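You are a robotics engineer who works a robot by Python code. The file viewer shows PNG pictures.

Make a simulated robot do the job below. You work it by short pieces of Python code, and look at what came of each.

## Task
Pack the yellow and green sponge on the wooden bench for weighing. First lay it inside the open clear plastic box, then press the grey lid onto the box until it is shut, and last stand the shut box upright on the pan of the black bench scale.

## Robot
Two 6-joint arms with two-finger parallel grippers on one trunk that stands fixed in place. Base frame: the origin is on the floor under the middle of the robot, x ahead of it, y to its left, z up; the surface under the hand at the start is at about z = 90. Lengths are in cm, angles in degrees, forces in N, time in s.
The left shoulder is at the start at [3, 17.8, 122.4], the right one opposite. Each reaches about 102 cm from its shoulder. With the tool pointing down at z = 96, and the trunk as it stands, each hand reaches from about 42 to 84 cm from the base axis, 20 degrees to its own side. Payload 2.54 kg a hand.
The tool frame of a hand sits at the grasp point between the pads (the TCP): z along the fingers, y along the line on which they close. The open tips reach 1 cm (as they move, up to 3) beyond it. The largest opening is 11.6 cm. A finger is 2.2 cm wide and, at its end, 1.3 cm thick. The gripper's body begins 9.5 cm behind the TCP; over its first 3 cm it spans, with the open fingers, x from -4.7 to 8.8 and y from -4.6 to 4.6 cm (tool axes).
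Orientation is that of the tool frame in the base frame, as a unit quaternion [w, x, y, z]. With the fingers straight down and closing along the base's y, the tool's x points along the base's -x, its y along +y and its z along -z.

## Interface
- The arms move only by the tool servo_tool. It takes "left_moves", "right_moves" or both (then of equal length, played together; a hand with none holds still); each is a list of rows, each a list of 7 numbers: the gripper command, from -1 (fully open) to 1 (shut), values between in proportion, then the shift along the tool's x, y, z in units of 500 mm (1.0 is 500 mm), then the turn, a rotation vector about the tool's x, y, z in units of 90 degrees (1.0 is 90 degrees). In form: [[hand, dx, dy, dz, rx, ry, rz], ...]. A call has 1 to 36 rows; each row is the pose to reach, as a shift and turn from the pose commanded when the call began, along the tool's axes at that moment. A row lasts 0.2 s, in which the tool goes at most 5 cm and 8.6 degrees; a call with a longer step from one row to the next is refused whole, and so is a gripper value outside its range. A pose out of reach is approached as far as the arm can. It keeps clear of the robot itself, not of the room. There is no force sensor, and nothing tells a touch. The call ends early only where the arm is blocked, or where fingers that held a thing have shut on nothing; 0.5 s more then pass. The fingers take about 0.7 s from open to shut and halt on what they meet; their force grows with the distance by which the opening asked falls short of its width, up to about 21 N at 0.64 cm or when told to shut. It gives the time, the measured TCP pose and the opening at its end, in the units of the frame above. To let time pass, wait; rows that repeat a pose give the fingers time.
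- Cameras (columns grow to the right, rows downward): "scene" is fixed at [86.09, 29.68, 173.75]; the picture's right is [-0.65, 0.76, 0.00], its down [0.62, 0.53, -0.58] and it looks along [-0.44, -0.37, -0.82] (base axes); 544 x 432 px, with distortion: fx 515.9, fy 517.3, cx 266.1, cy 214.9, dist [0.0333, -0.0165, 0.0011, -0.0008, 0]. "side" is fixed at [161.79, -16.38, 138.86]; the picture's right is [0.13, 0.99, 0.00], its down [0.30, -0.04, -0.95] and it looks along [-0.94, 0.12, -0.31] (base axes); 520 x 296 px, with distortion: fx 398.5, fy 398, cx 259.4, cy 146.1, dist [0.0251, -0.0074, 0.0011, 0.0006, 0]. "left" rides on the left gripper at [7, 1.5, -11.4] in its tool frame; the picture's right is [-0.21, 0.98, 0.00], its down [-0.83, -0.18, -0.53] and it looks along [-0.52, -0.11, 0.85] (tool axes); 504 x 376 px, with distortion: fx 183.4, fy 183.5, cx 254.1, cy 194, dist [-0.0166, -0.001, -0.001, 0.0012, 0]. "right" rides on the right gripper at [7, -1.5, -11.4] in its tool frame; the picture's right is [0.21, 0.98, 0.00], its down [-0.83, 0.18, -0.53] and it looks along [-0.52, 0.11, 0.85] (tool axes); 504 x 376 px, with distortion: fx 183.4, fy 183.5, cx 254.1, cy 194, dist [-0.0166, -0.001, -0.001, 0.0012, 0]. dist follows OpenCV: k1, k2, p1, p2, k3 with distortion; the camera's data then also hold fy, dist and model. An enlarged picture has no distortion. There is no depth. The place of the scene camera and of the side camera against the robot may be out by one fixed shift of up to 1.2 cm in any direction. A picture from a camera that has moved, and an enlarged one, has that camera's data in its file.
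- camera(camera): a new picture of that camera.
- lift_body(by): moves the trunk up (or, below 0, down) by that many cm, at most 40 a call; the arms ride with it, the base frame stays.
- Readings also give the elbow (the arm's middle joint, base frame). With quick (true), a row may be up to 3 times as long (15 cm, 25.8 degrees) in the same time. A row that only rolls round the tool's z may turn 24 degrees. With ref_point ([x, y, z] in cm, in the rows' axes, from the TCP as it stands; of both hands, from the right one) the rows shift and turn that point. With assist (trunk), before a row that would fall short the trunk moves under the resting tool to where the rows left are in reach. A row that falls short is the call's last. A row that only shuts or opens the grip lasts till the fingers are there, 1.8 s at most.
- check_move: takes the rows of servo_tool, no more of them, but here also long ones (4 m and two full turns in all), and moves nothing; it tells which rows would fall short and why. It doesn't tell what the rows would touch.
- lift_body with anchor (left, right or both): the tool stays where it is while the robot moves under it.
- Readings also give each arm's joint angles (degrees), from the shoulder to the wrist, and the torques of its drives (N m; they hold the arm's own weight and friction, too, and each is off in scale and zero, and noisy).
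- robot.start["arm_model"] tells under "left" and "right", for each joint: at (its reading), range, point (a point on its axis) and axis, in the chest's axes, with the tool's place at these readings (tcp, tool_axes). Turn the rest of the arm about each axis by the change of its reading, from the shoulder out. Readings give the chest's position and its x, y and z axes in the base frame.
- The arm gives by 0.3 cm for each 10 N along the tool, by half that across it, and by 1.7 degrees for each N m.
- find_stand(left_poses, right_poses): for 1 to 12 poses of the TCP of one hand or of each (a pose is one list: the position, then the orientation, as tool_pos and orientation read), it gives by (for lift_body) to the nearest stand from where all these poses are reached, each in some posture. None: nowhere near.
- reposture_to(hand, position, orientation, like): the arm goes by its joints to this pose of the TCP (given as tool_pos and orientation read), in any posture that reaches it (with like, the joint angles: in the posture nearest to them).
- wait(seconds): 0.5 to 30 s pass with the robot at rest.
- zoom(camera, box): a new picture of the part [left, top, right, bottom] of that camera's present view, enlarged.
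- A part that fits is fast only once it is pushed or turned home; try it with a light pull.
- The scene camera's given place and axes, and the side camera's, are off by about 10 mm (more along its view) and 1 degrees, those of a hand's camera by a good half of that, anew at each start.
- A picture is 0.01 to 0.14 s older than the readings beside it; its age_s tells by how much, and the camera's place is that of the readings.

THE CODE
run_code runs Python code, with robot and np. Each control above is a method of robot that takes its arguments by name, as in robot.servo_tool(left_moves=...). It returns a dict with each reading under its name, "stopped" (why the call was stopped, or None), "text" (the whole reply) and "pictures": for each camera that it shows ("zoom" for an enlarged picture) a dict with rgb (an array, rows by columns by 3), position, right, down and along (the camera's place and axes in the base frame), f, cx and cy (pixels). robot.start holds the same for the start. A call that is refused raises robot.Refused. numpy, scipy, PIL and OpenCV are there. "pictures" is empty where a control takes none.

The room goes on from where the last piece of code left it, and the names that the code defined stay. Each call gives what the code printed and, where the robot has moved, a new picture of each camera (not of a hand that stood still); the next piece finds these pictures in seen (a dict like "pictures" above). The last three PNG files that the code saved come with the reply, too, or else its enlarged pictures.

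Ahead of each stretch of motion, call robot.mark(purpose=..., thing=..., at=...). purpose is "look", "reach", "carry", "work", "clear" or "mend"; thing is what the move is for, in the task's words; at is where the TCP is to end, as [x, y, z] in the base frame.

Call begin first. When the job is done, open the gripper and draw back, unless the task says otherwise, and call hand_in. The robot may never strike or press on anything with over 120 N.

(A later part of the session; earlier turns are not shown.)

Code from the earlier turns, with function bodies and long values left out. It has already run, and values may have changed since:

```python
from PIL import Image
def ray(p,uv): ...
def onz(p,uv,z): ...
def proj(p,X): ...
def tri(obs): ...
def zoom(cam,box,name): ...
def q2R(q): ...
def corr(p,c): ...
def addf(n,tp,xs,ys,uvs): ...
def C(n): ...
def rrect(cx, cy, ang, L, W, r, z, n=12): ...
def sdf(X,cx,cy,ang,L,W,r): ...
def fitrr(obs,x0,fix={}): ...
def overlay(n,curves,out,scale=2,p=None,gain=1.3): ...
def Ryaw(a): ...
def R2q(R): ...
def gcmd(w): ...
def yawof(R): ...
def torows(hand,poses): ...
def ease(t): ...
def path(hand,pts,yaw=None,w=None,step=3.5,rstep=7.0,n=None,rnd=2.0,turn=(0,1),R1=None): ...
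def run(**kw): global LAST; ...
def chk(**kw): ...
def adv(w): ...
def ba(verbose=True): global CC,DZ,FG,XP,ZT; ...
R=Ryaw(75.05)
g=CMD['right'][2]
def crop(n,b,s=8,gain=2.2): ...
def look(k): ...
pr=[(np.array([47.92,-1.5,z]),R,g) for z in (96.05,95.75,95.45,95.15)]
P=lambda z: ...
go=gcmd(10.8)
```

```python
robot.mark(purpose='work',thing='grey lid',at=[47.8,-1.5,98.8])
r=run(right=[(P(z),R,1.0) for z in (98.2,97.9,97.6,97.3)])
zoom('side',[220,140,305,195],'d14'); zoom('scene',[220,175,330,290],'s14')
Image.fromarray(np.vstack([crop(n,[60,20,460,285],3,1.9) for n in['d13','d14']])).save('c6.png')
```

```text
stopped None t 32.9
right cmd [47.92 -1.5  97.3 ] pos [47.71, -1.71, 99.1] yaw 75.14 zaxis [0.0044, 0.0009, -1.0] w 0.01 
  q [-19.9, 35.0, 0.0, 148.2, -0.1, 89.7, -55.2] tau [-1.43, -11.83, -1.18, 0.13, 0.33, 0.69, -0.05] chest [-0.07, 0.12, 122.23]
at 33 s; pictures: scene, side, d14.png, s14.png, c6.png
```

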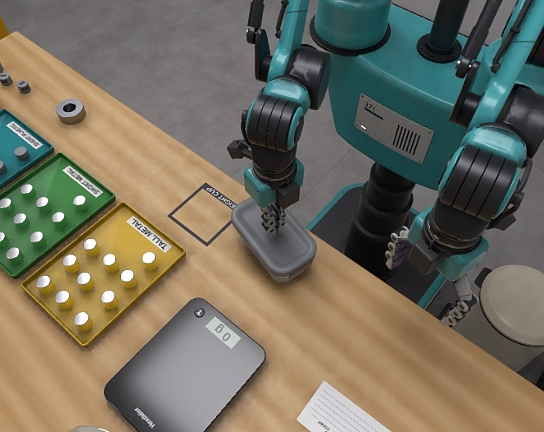

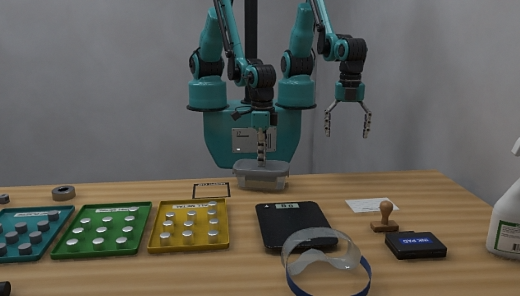

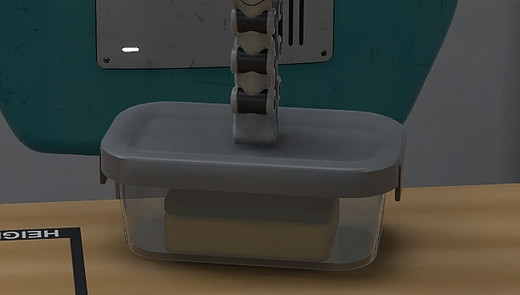

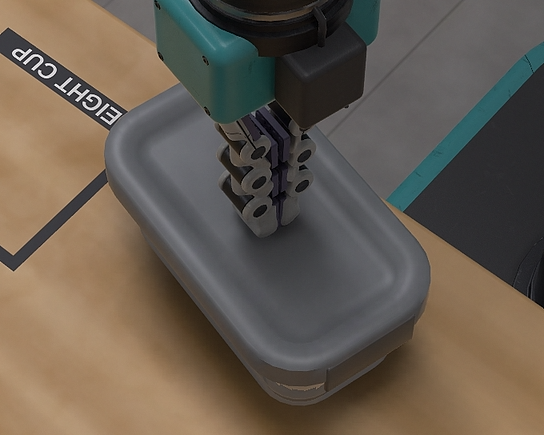

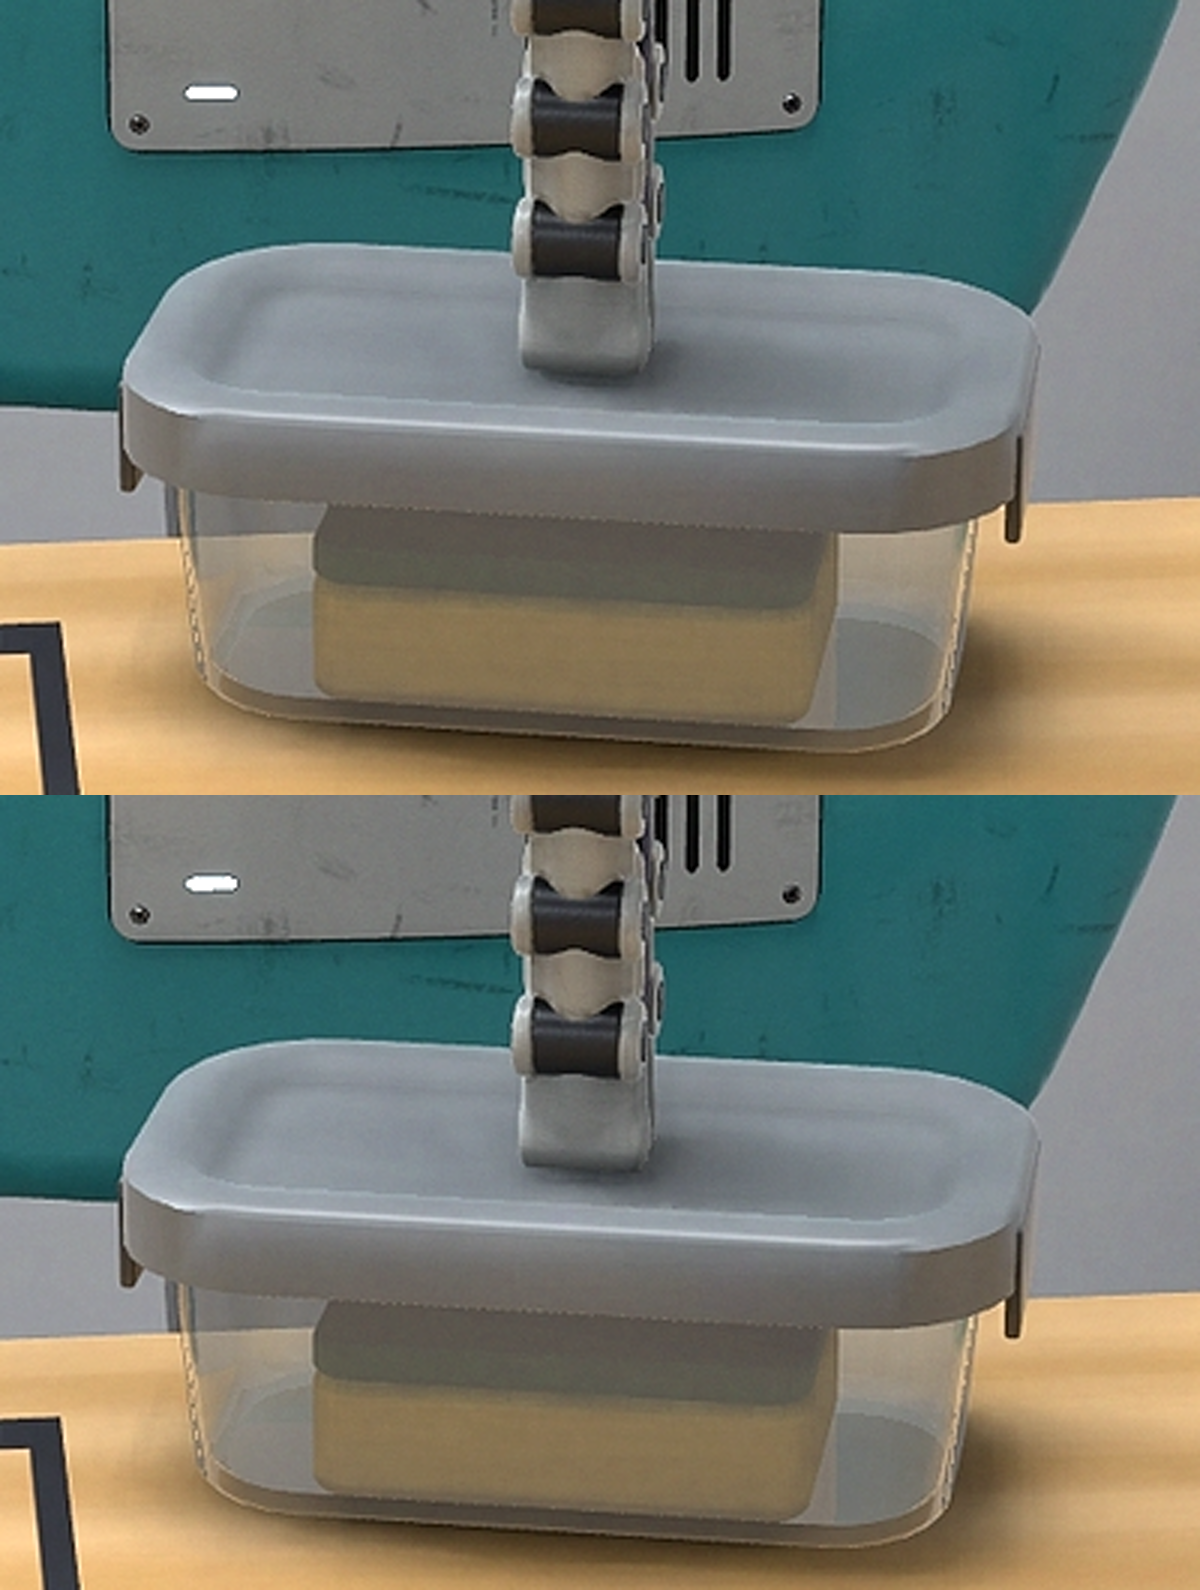

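```python
robot.mark(purpose='reach',thing='shut box',at=[47.8,-1.5,96.6])
r=run(right=[(P(98.4),R,1.0),(P(99.5),R,1.0),(P(100.3),R,1.0),(P(100.3),R,gcmd(11.2))]+[(P(z),R,gcmd(11.2)) for z in (99.3,97.9,96.9,96.45)]+[(P(96.45),R,gcmd(8.6))])
robot.mark(purpose='work',thing='grey lid',at=[47.8,-1.5,97.7])
r=run(right=[(P(z),R,gcmd(8.6)) for z in (96.9,97.45)])
zoom('side',[220,140,305,195],'d15'); zoom('scene',[220,175,330,290],'s15')
Image.fromarray(np.vstack([crop(n,[60,20,460,285],3,1.9) for n in['d14','d15']])).save('c7.png')
```

```text
stopped None t 36.4
right cmd [47.92 -1.5  96.45] pos [47.76, -1.53, 96.59] yaw 75.05 zaxis [0.0016, 0.0012, -1.0] w 9.73 
  q [-20.0, 38.3, 0.0, 151.9, 0.0, 89.8, -55.1] tau [0.57, -19.88, -1.05, -8.28, 0.16, 0.02, -0.15] chest [0.31, 0.06, 122.14]
stopped None t 37.3
right cmd [47.92 -1.5  97.45] pos [47.79, -1.66, 97.64] yaw 75.05 zaxis [0.0, 0.0, -1.0] w 9.73 
  q [-19.9, 36.7, 0.0, 150.4, 0.0, 89.9, -55.2] tau [0.1, -21.3, -0.69, -8.73, 0.11, 0.09, -0.1] chest [0.31, 0.05, 122.14]
at 37 s; pictures: scene, right, side, d15.png, s15.png, c7.png
```

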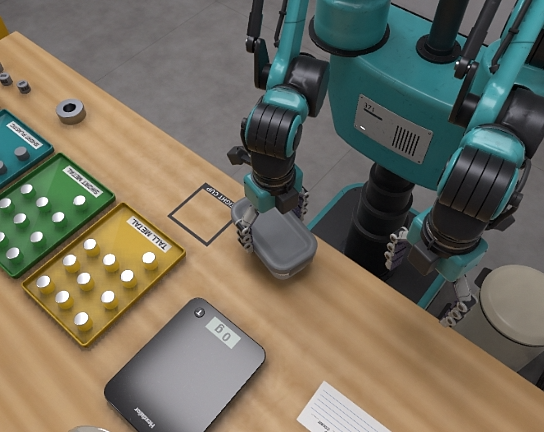

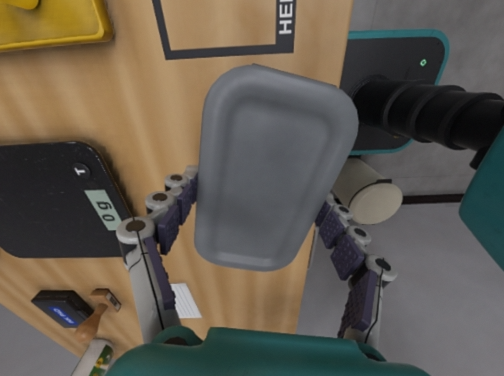

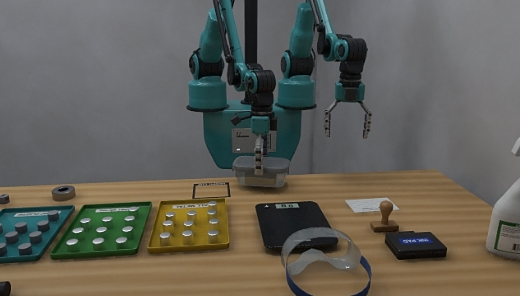

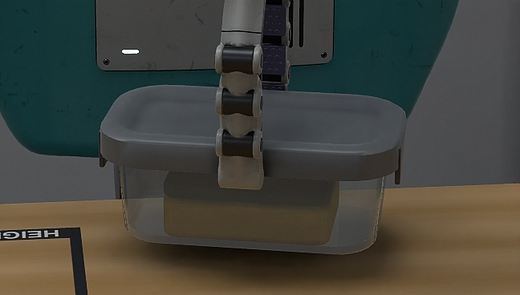

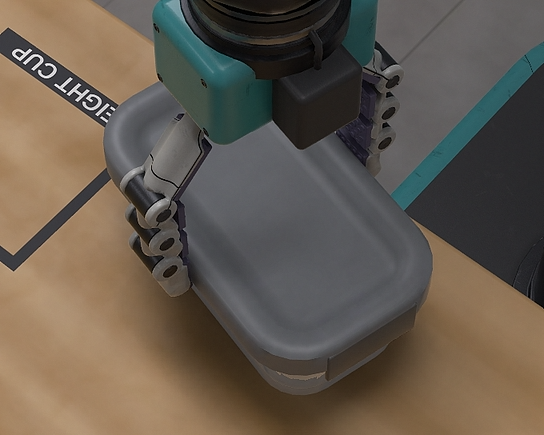

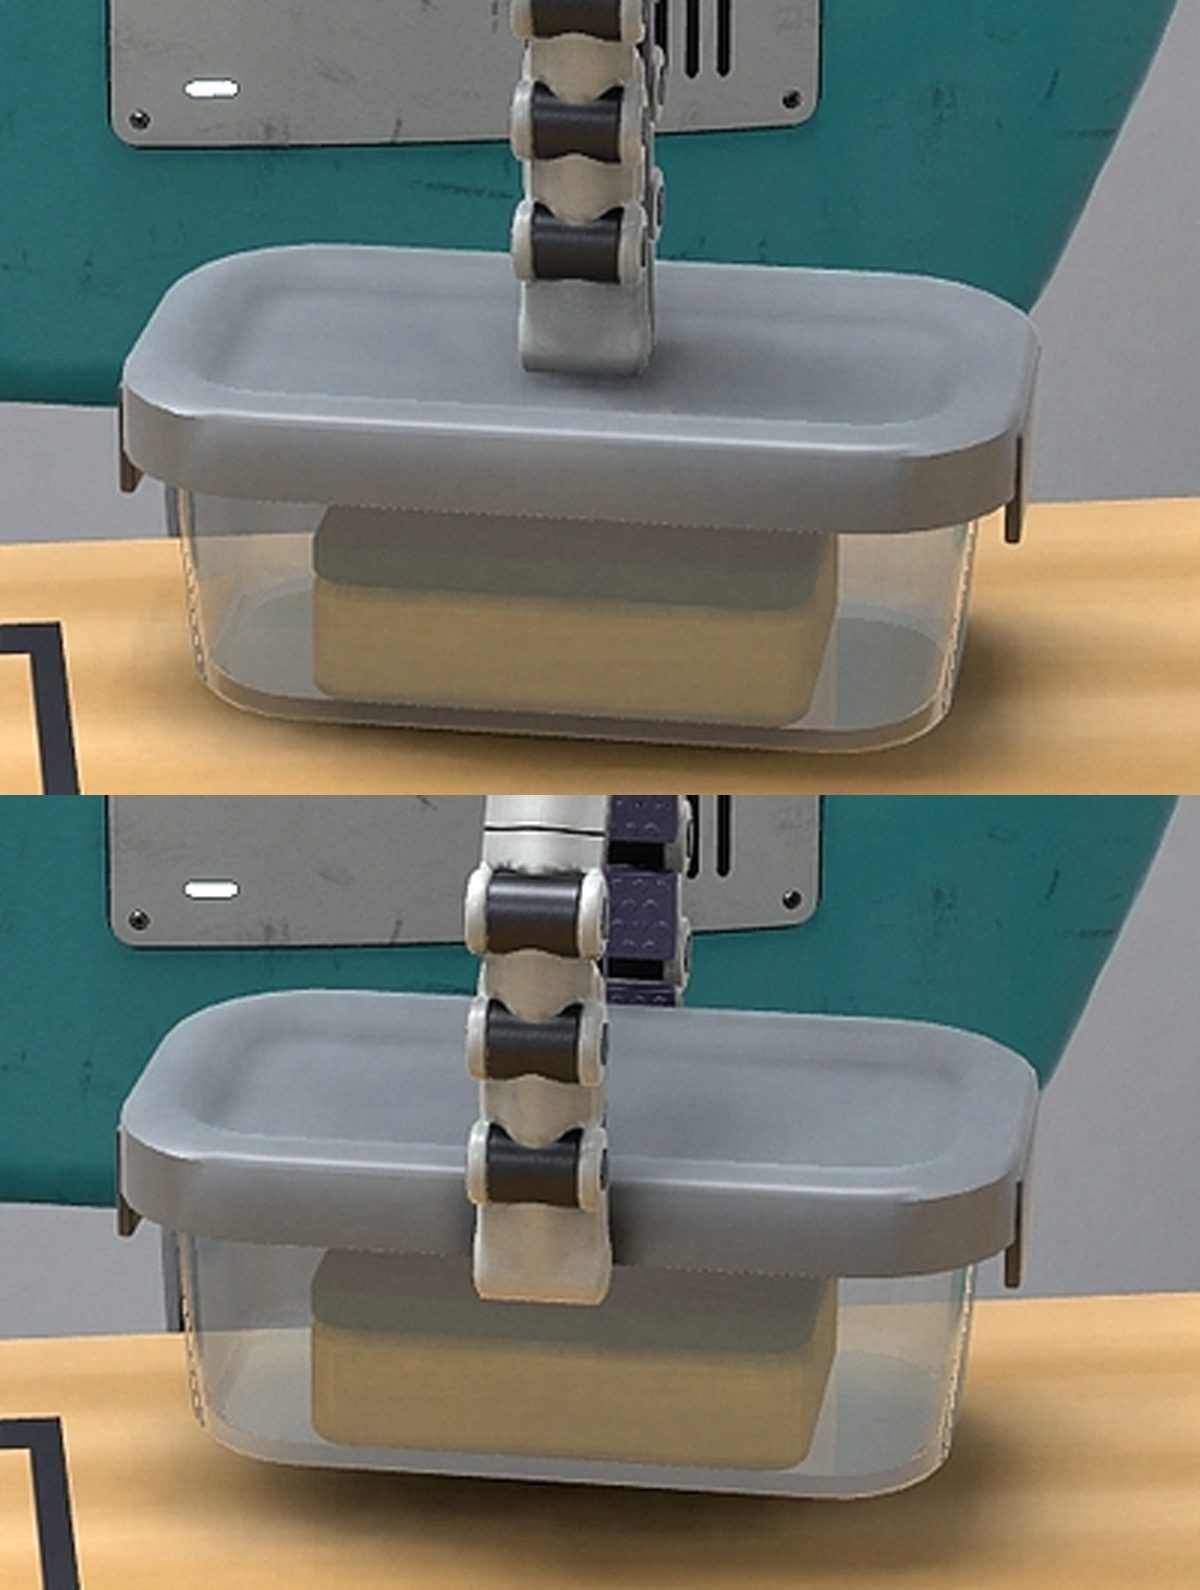

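```python
sc=fitrr({'s_scale':[(360,75),(420,124),(470,166),(250,88),(160,178),(80,258),(80,368),(120,404),(450,290),(380,366),(303,44),(502,205),(41,313)],
'l_scale':[(100,146),(160,132),(50,210),(90,290),(160,328),(220,319)]},[75,3,0,21,16,2,91.8],fix={6:XP['D1'][2]})
print(ZT,[XP[k] for k in['T','D1','D2','D4']])
for x in (74,74.4,74.8,75.2):
    pr=path('right',[[47.92,-1.5,101],[x,3.1,101],[x,3.1,98.2]],yaw=90.4,step=3.0,rnd=3,turn=(0.1,0.9))
    print(x,len(pr)); chk(right=pr+[(np.array([x,3.1,102]),Ryaw(90.4),-1)])
overlay('s_scale',[rrect(*sc),rrect(74.3,3.1,90.4,14.3,7.4,2,sc[6]),rrect(74.3,3.1,90.4,17,9.8,2.9,sc[6])],'o20.png');
```

```text
fit [74.69  3.05  0.51 21.93 17.    2.22 91.87] rms 0.138
90.20179942043838 [array([66.29, -2.57, 92.09]), array([65.05, -0.05, 91.88]), array([67.46, -0.04, 91.9 ]), array([67.38,  6.01, 91.88])]
74 14
every row is in reach
74.4 14
every row is in reach
74.8 14
every row is in reach
75.2 14
every row is in reach
at 37 s; pictures: scene, side, o20.png
```

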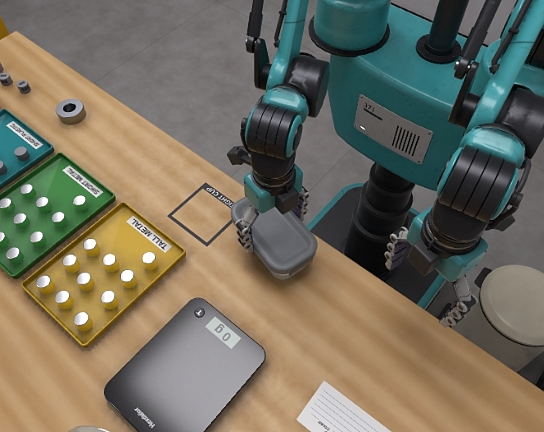

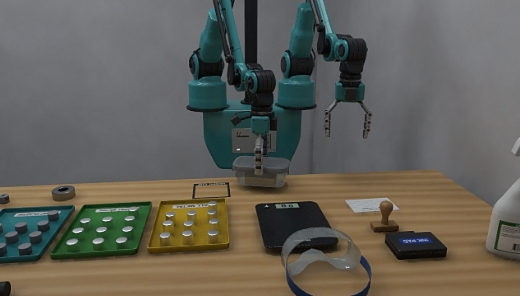

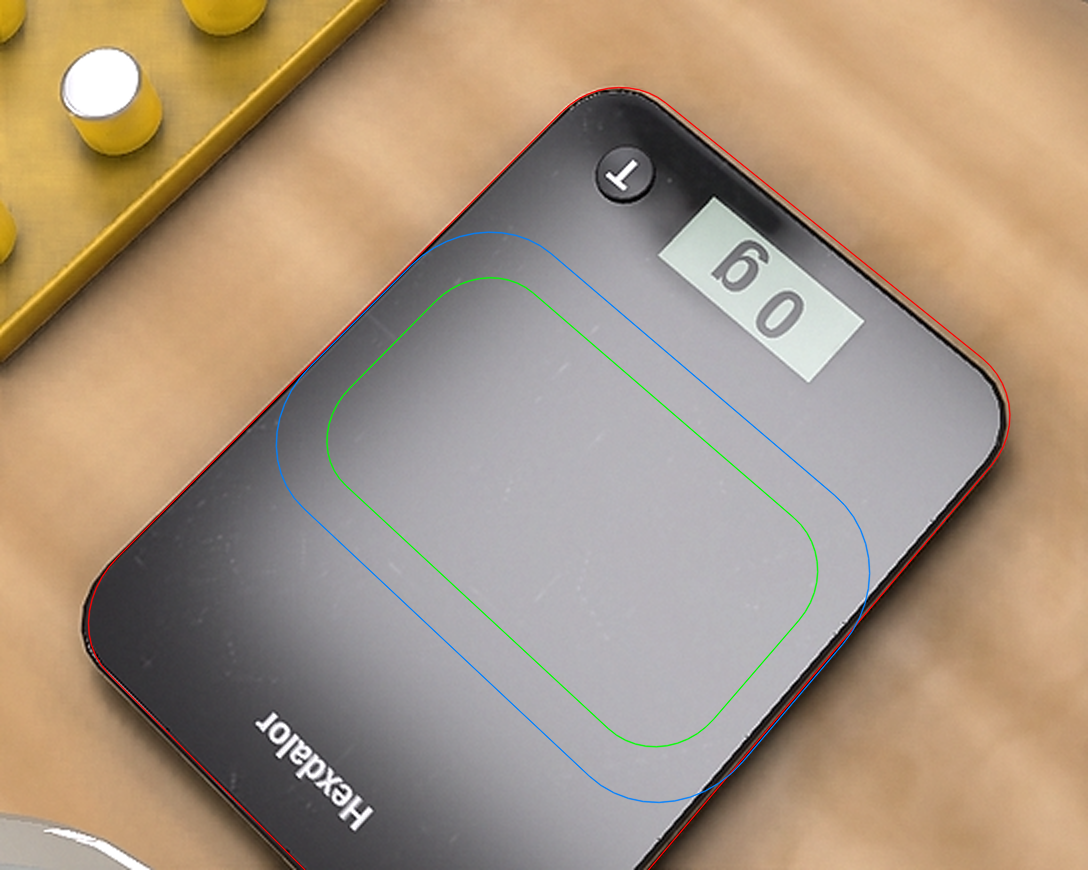

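```python
robot.mark(purpose='carry',thing='shut box',at=[74.8,3.05,98.3])
pr=path('right',[[47.92,-1.5,101.2],[74.9,3.1,101.2],[74.9,3.1,99.2]],yaw=90.4,step=3.0,rnd=3,turn=(0.1,0.9))
R=pr[-1][1]; g=pr[-1][2]
pr+=[(np.array([74.9,3.1,z]),R,g) for z in (98.6,98.25)]
r=run(right=pr)
zoom('side',[240,170,350,260],'d16'); zoom('scene',[90,270,280,432],'s16'); zoom('right',[110,10,450,330],'r16');
```

```text
stopped None t 40.9
right cmd [74.9   3.1  98.25] pos [74.71, 3.13, 98.47] yaw 90.49 zaxis [0.0014, 0.0014, -1.0] w 9.73 
  q [-16.3, 71.0, 0.0, 108.9, 0.1, 89.8, -74.2] tau [0.69, -31.76, -1.1, -13.69, 0.21, 0.03, 0.0] chest [0.53, 0.07, 122.26]
at 41 s; pictures: scene, right, side, d16.png, s16.png, r16.png
```

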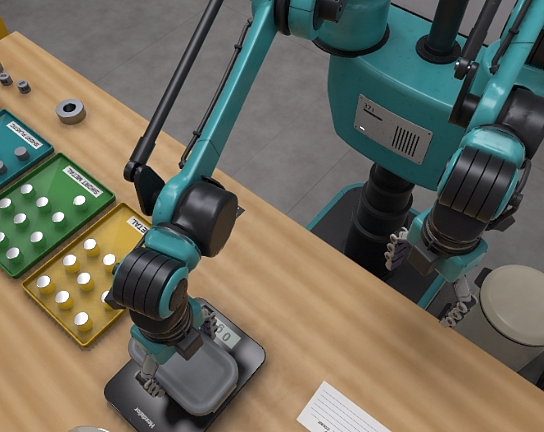

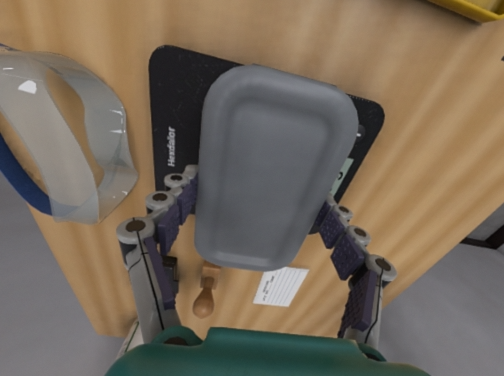

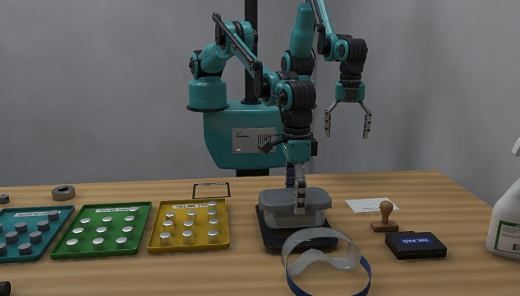

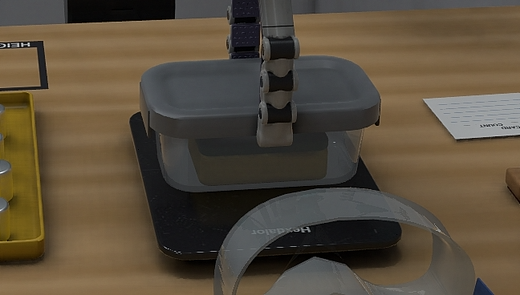

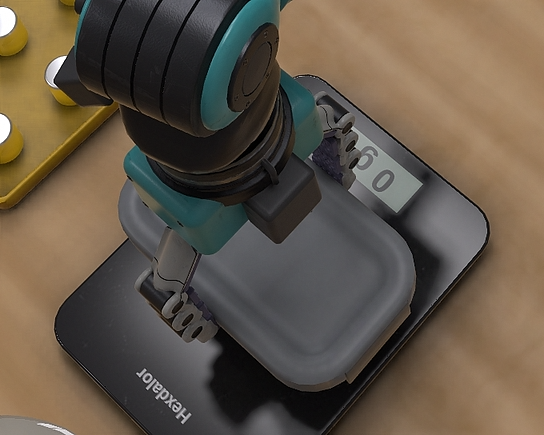

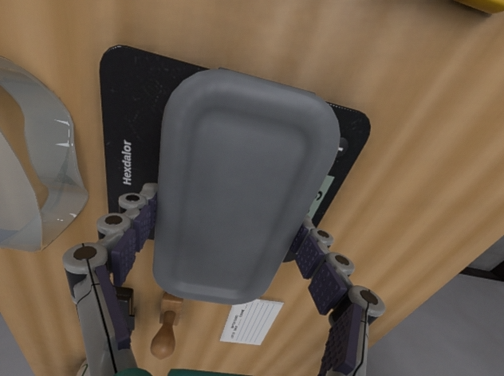

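```python
robot.mark(purpose='carry',thing='shut box',at=[74.75,3.1,98.2])
r=run(right=[(np.array([74.9,3.1,98.0]),R,g)])
zoom('scene',[170,290,270,370],'s17a')
robot.mark(purpose='clear',thing='shut box',at=[57,-14,110])
pr=[(np.array([74.9,3.1,98.0]),R,-1.0)]+path('right',[[74.9,3.1,105.5],[57,-14,110]],w=11.6,step=3.8,rnd=3.5)
chk(right=pr)
r=run(right=pr)
zoom('side',[240,170,350,260],'d17'); zoom('scene',[90,270,280,432],'s17');
```

```text
stopped None t 41.4
right cmd [74.9  3.1 98. ] pos [74.58, 3.08, 98.55] yaw 90.49 zaxis [0.0028, 0.0028, -1.0] w 9.73 
  q [-16.3, 70.9, 0.0, 109.2, 0.1, 89.7, -74.2] tau [-0.41, -30.75, -1.47, -11.49, 0.43, 0.53, -0.09] chest [0.33, 0.09, 122.26]
every row is in reach
stopped None t 44.9
right cmd [ 57. -14. 110.] pos [56.91, -14.11, 110.13] yaw 90.49 zaxis [0.0028, 0.0028, -1.0] w 11.57 
  q [-3.9, 28.2, 0.0, 124.6, 0.2, 89.8, -86.6] tau [-0.37, -21.15, -1.09, -13.28, 0.04, 0.07, 0.03] chest [0.31, -0.04, 122.22]
at 45 s; pictures: scene, right, side, s17a.png, d17.png, s17.png
```

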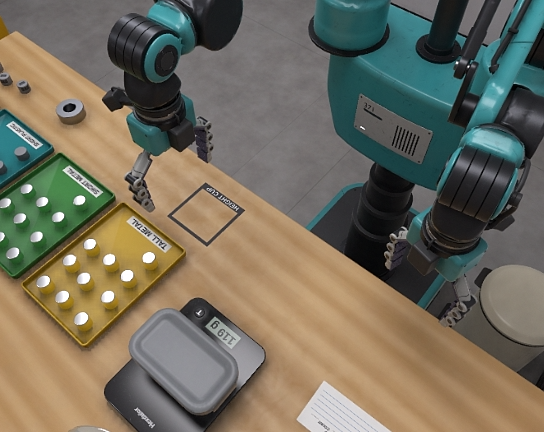

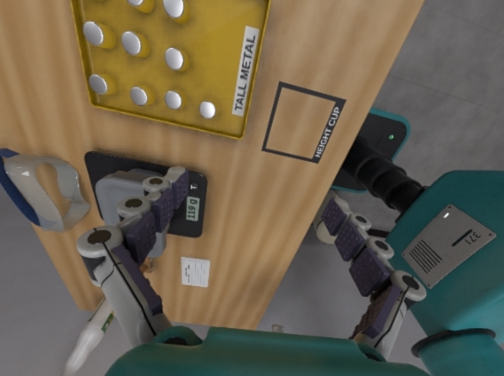

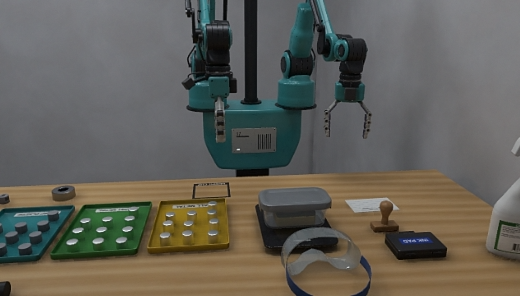

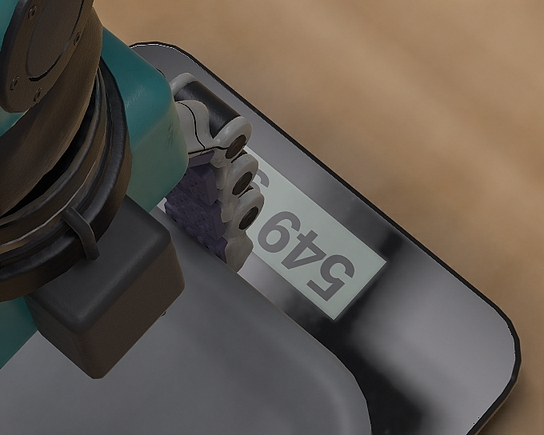

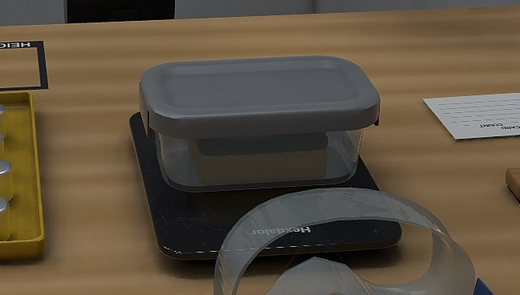

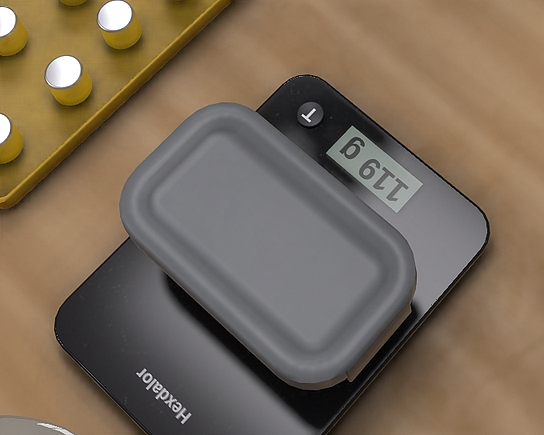

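Request:
hand_in()

```text
Handed in.
```

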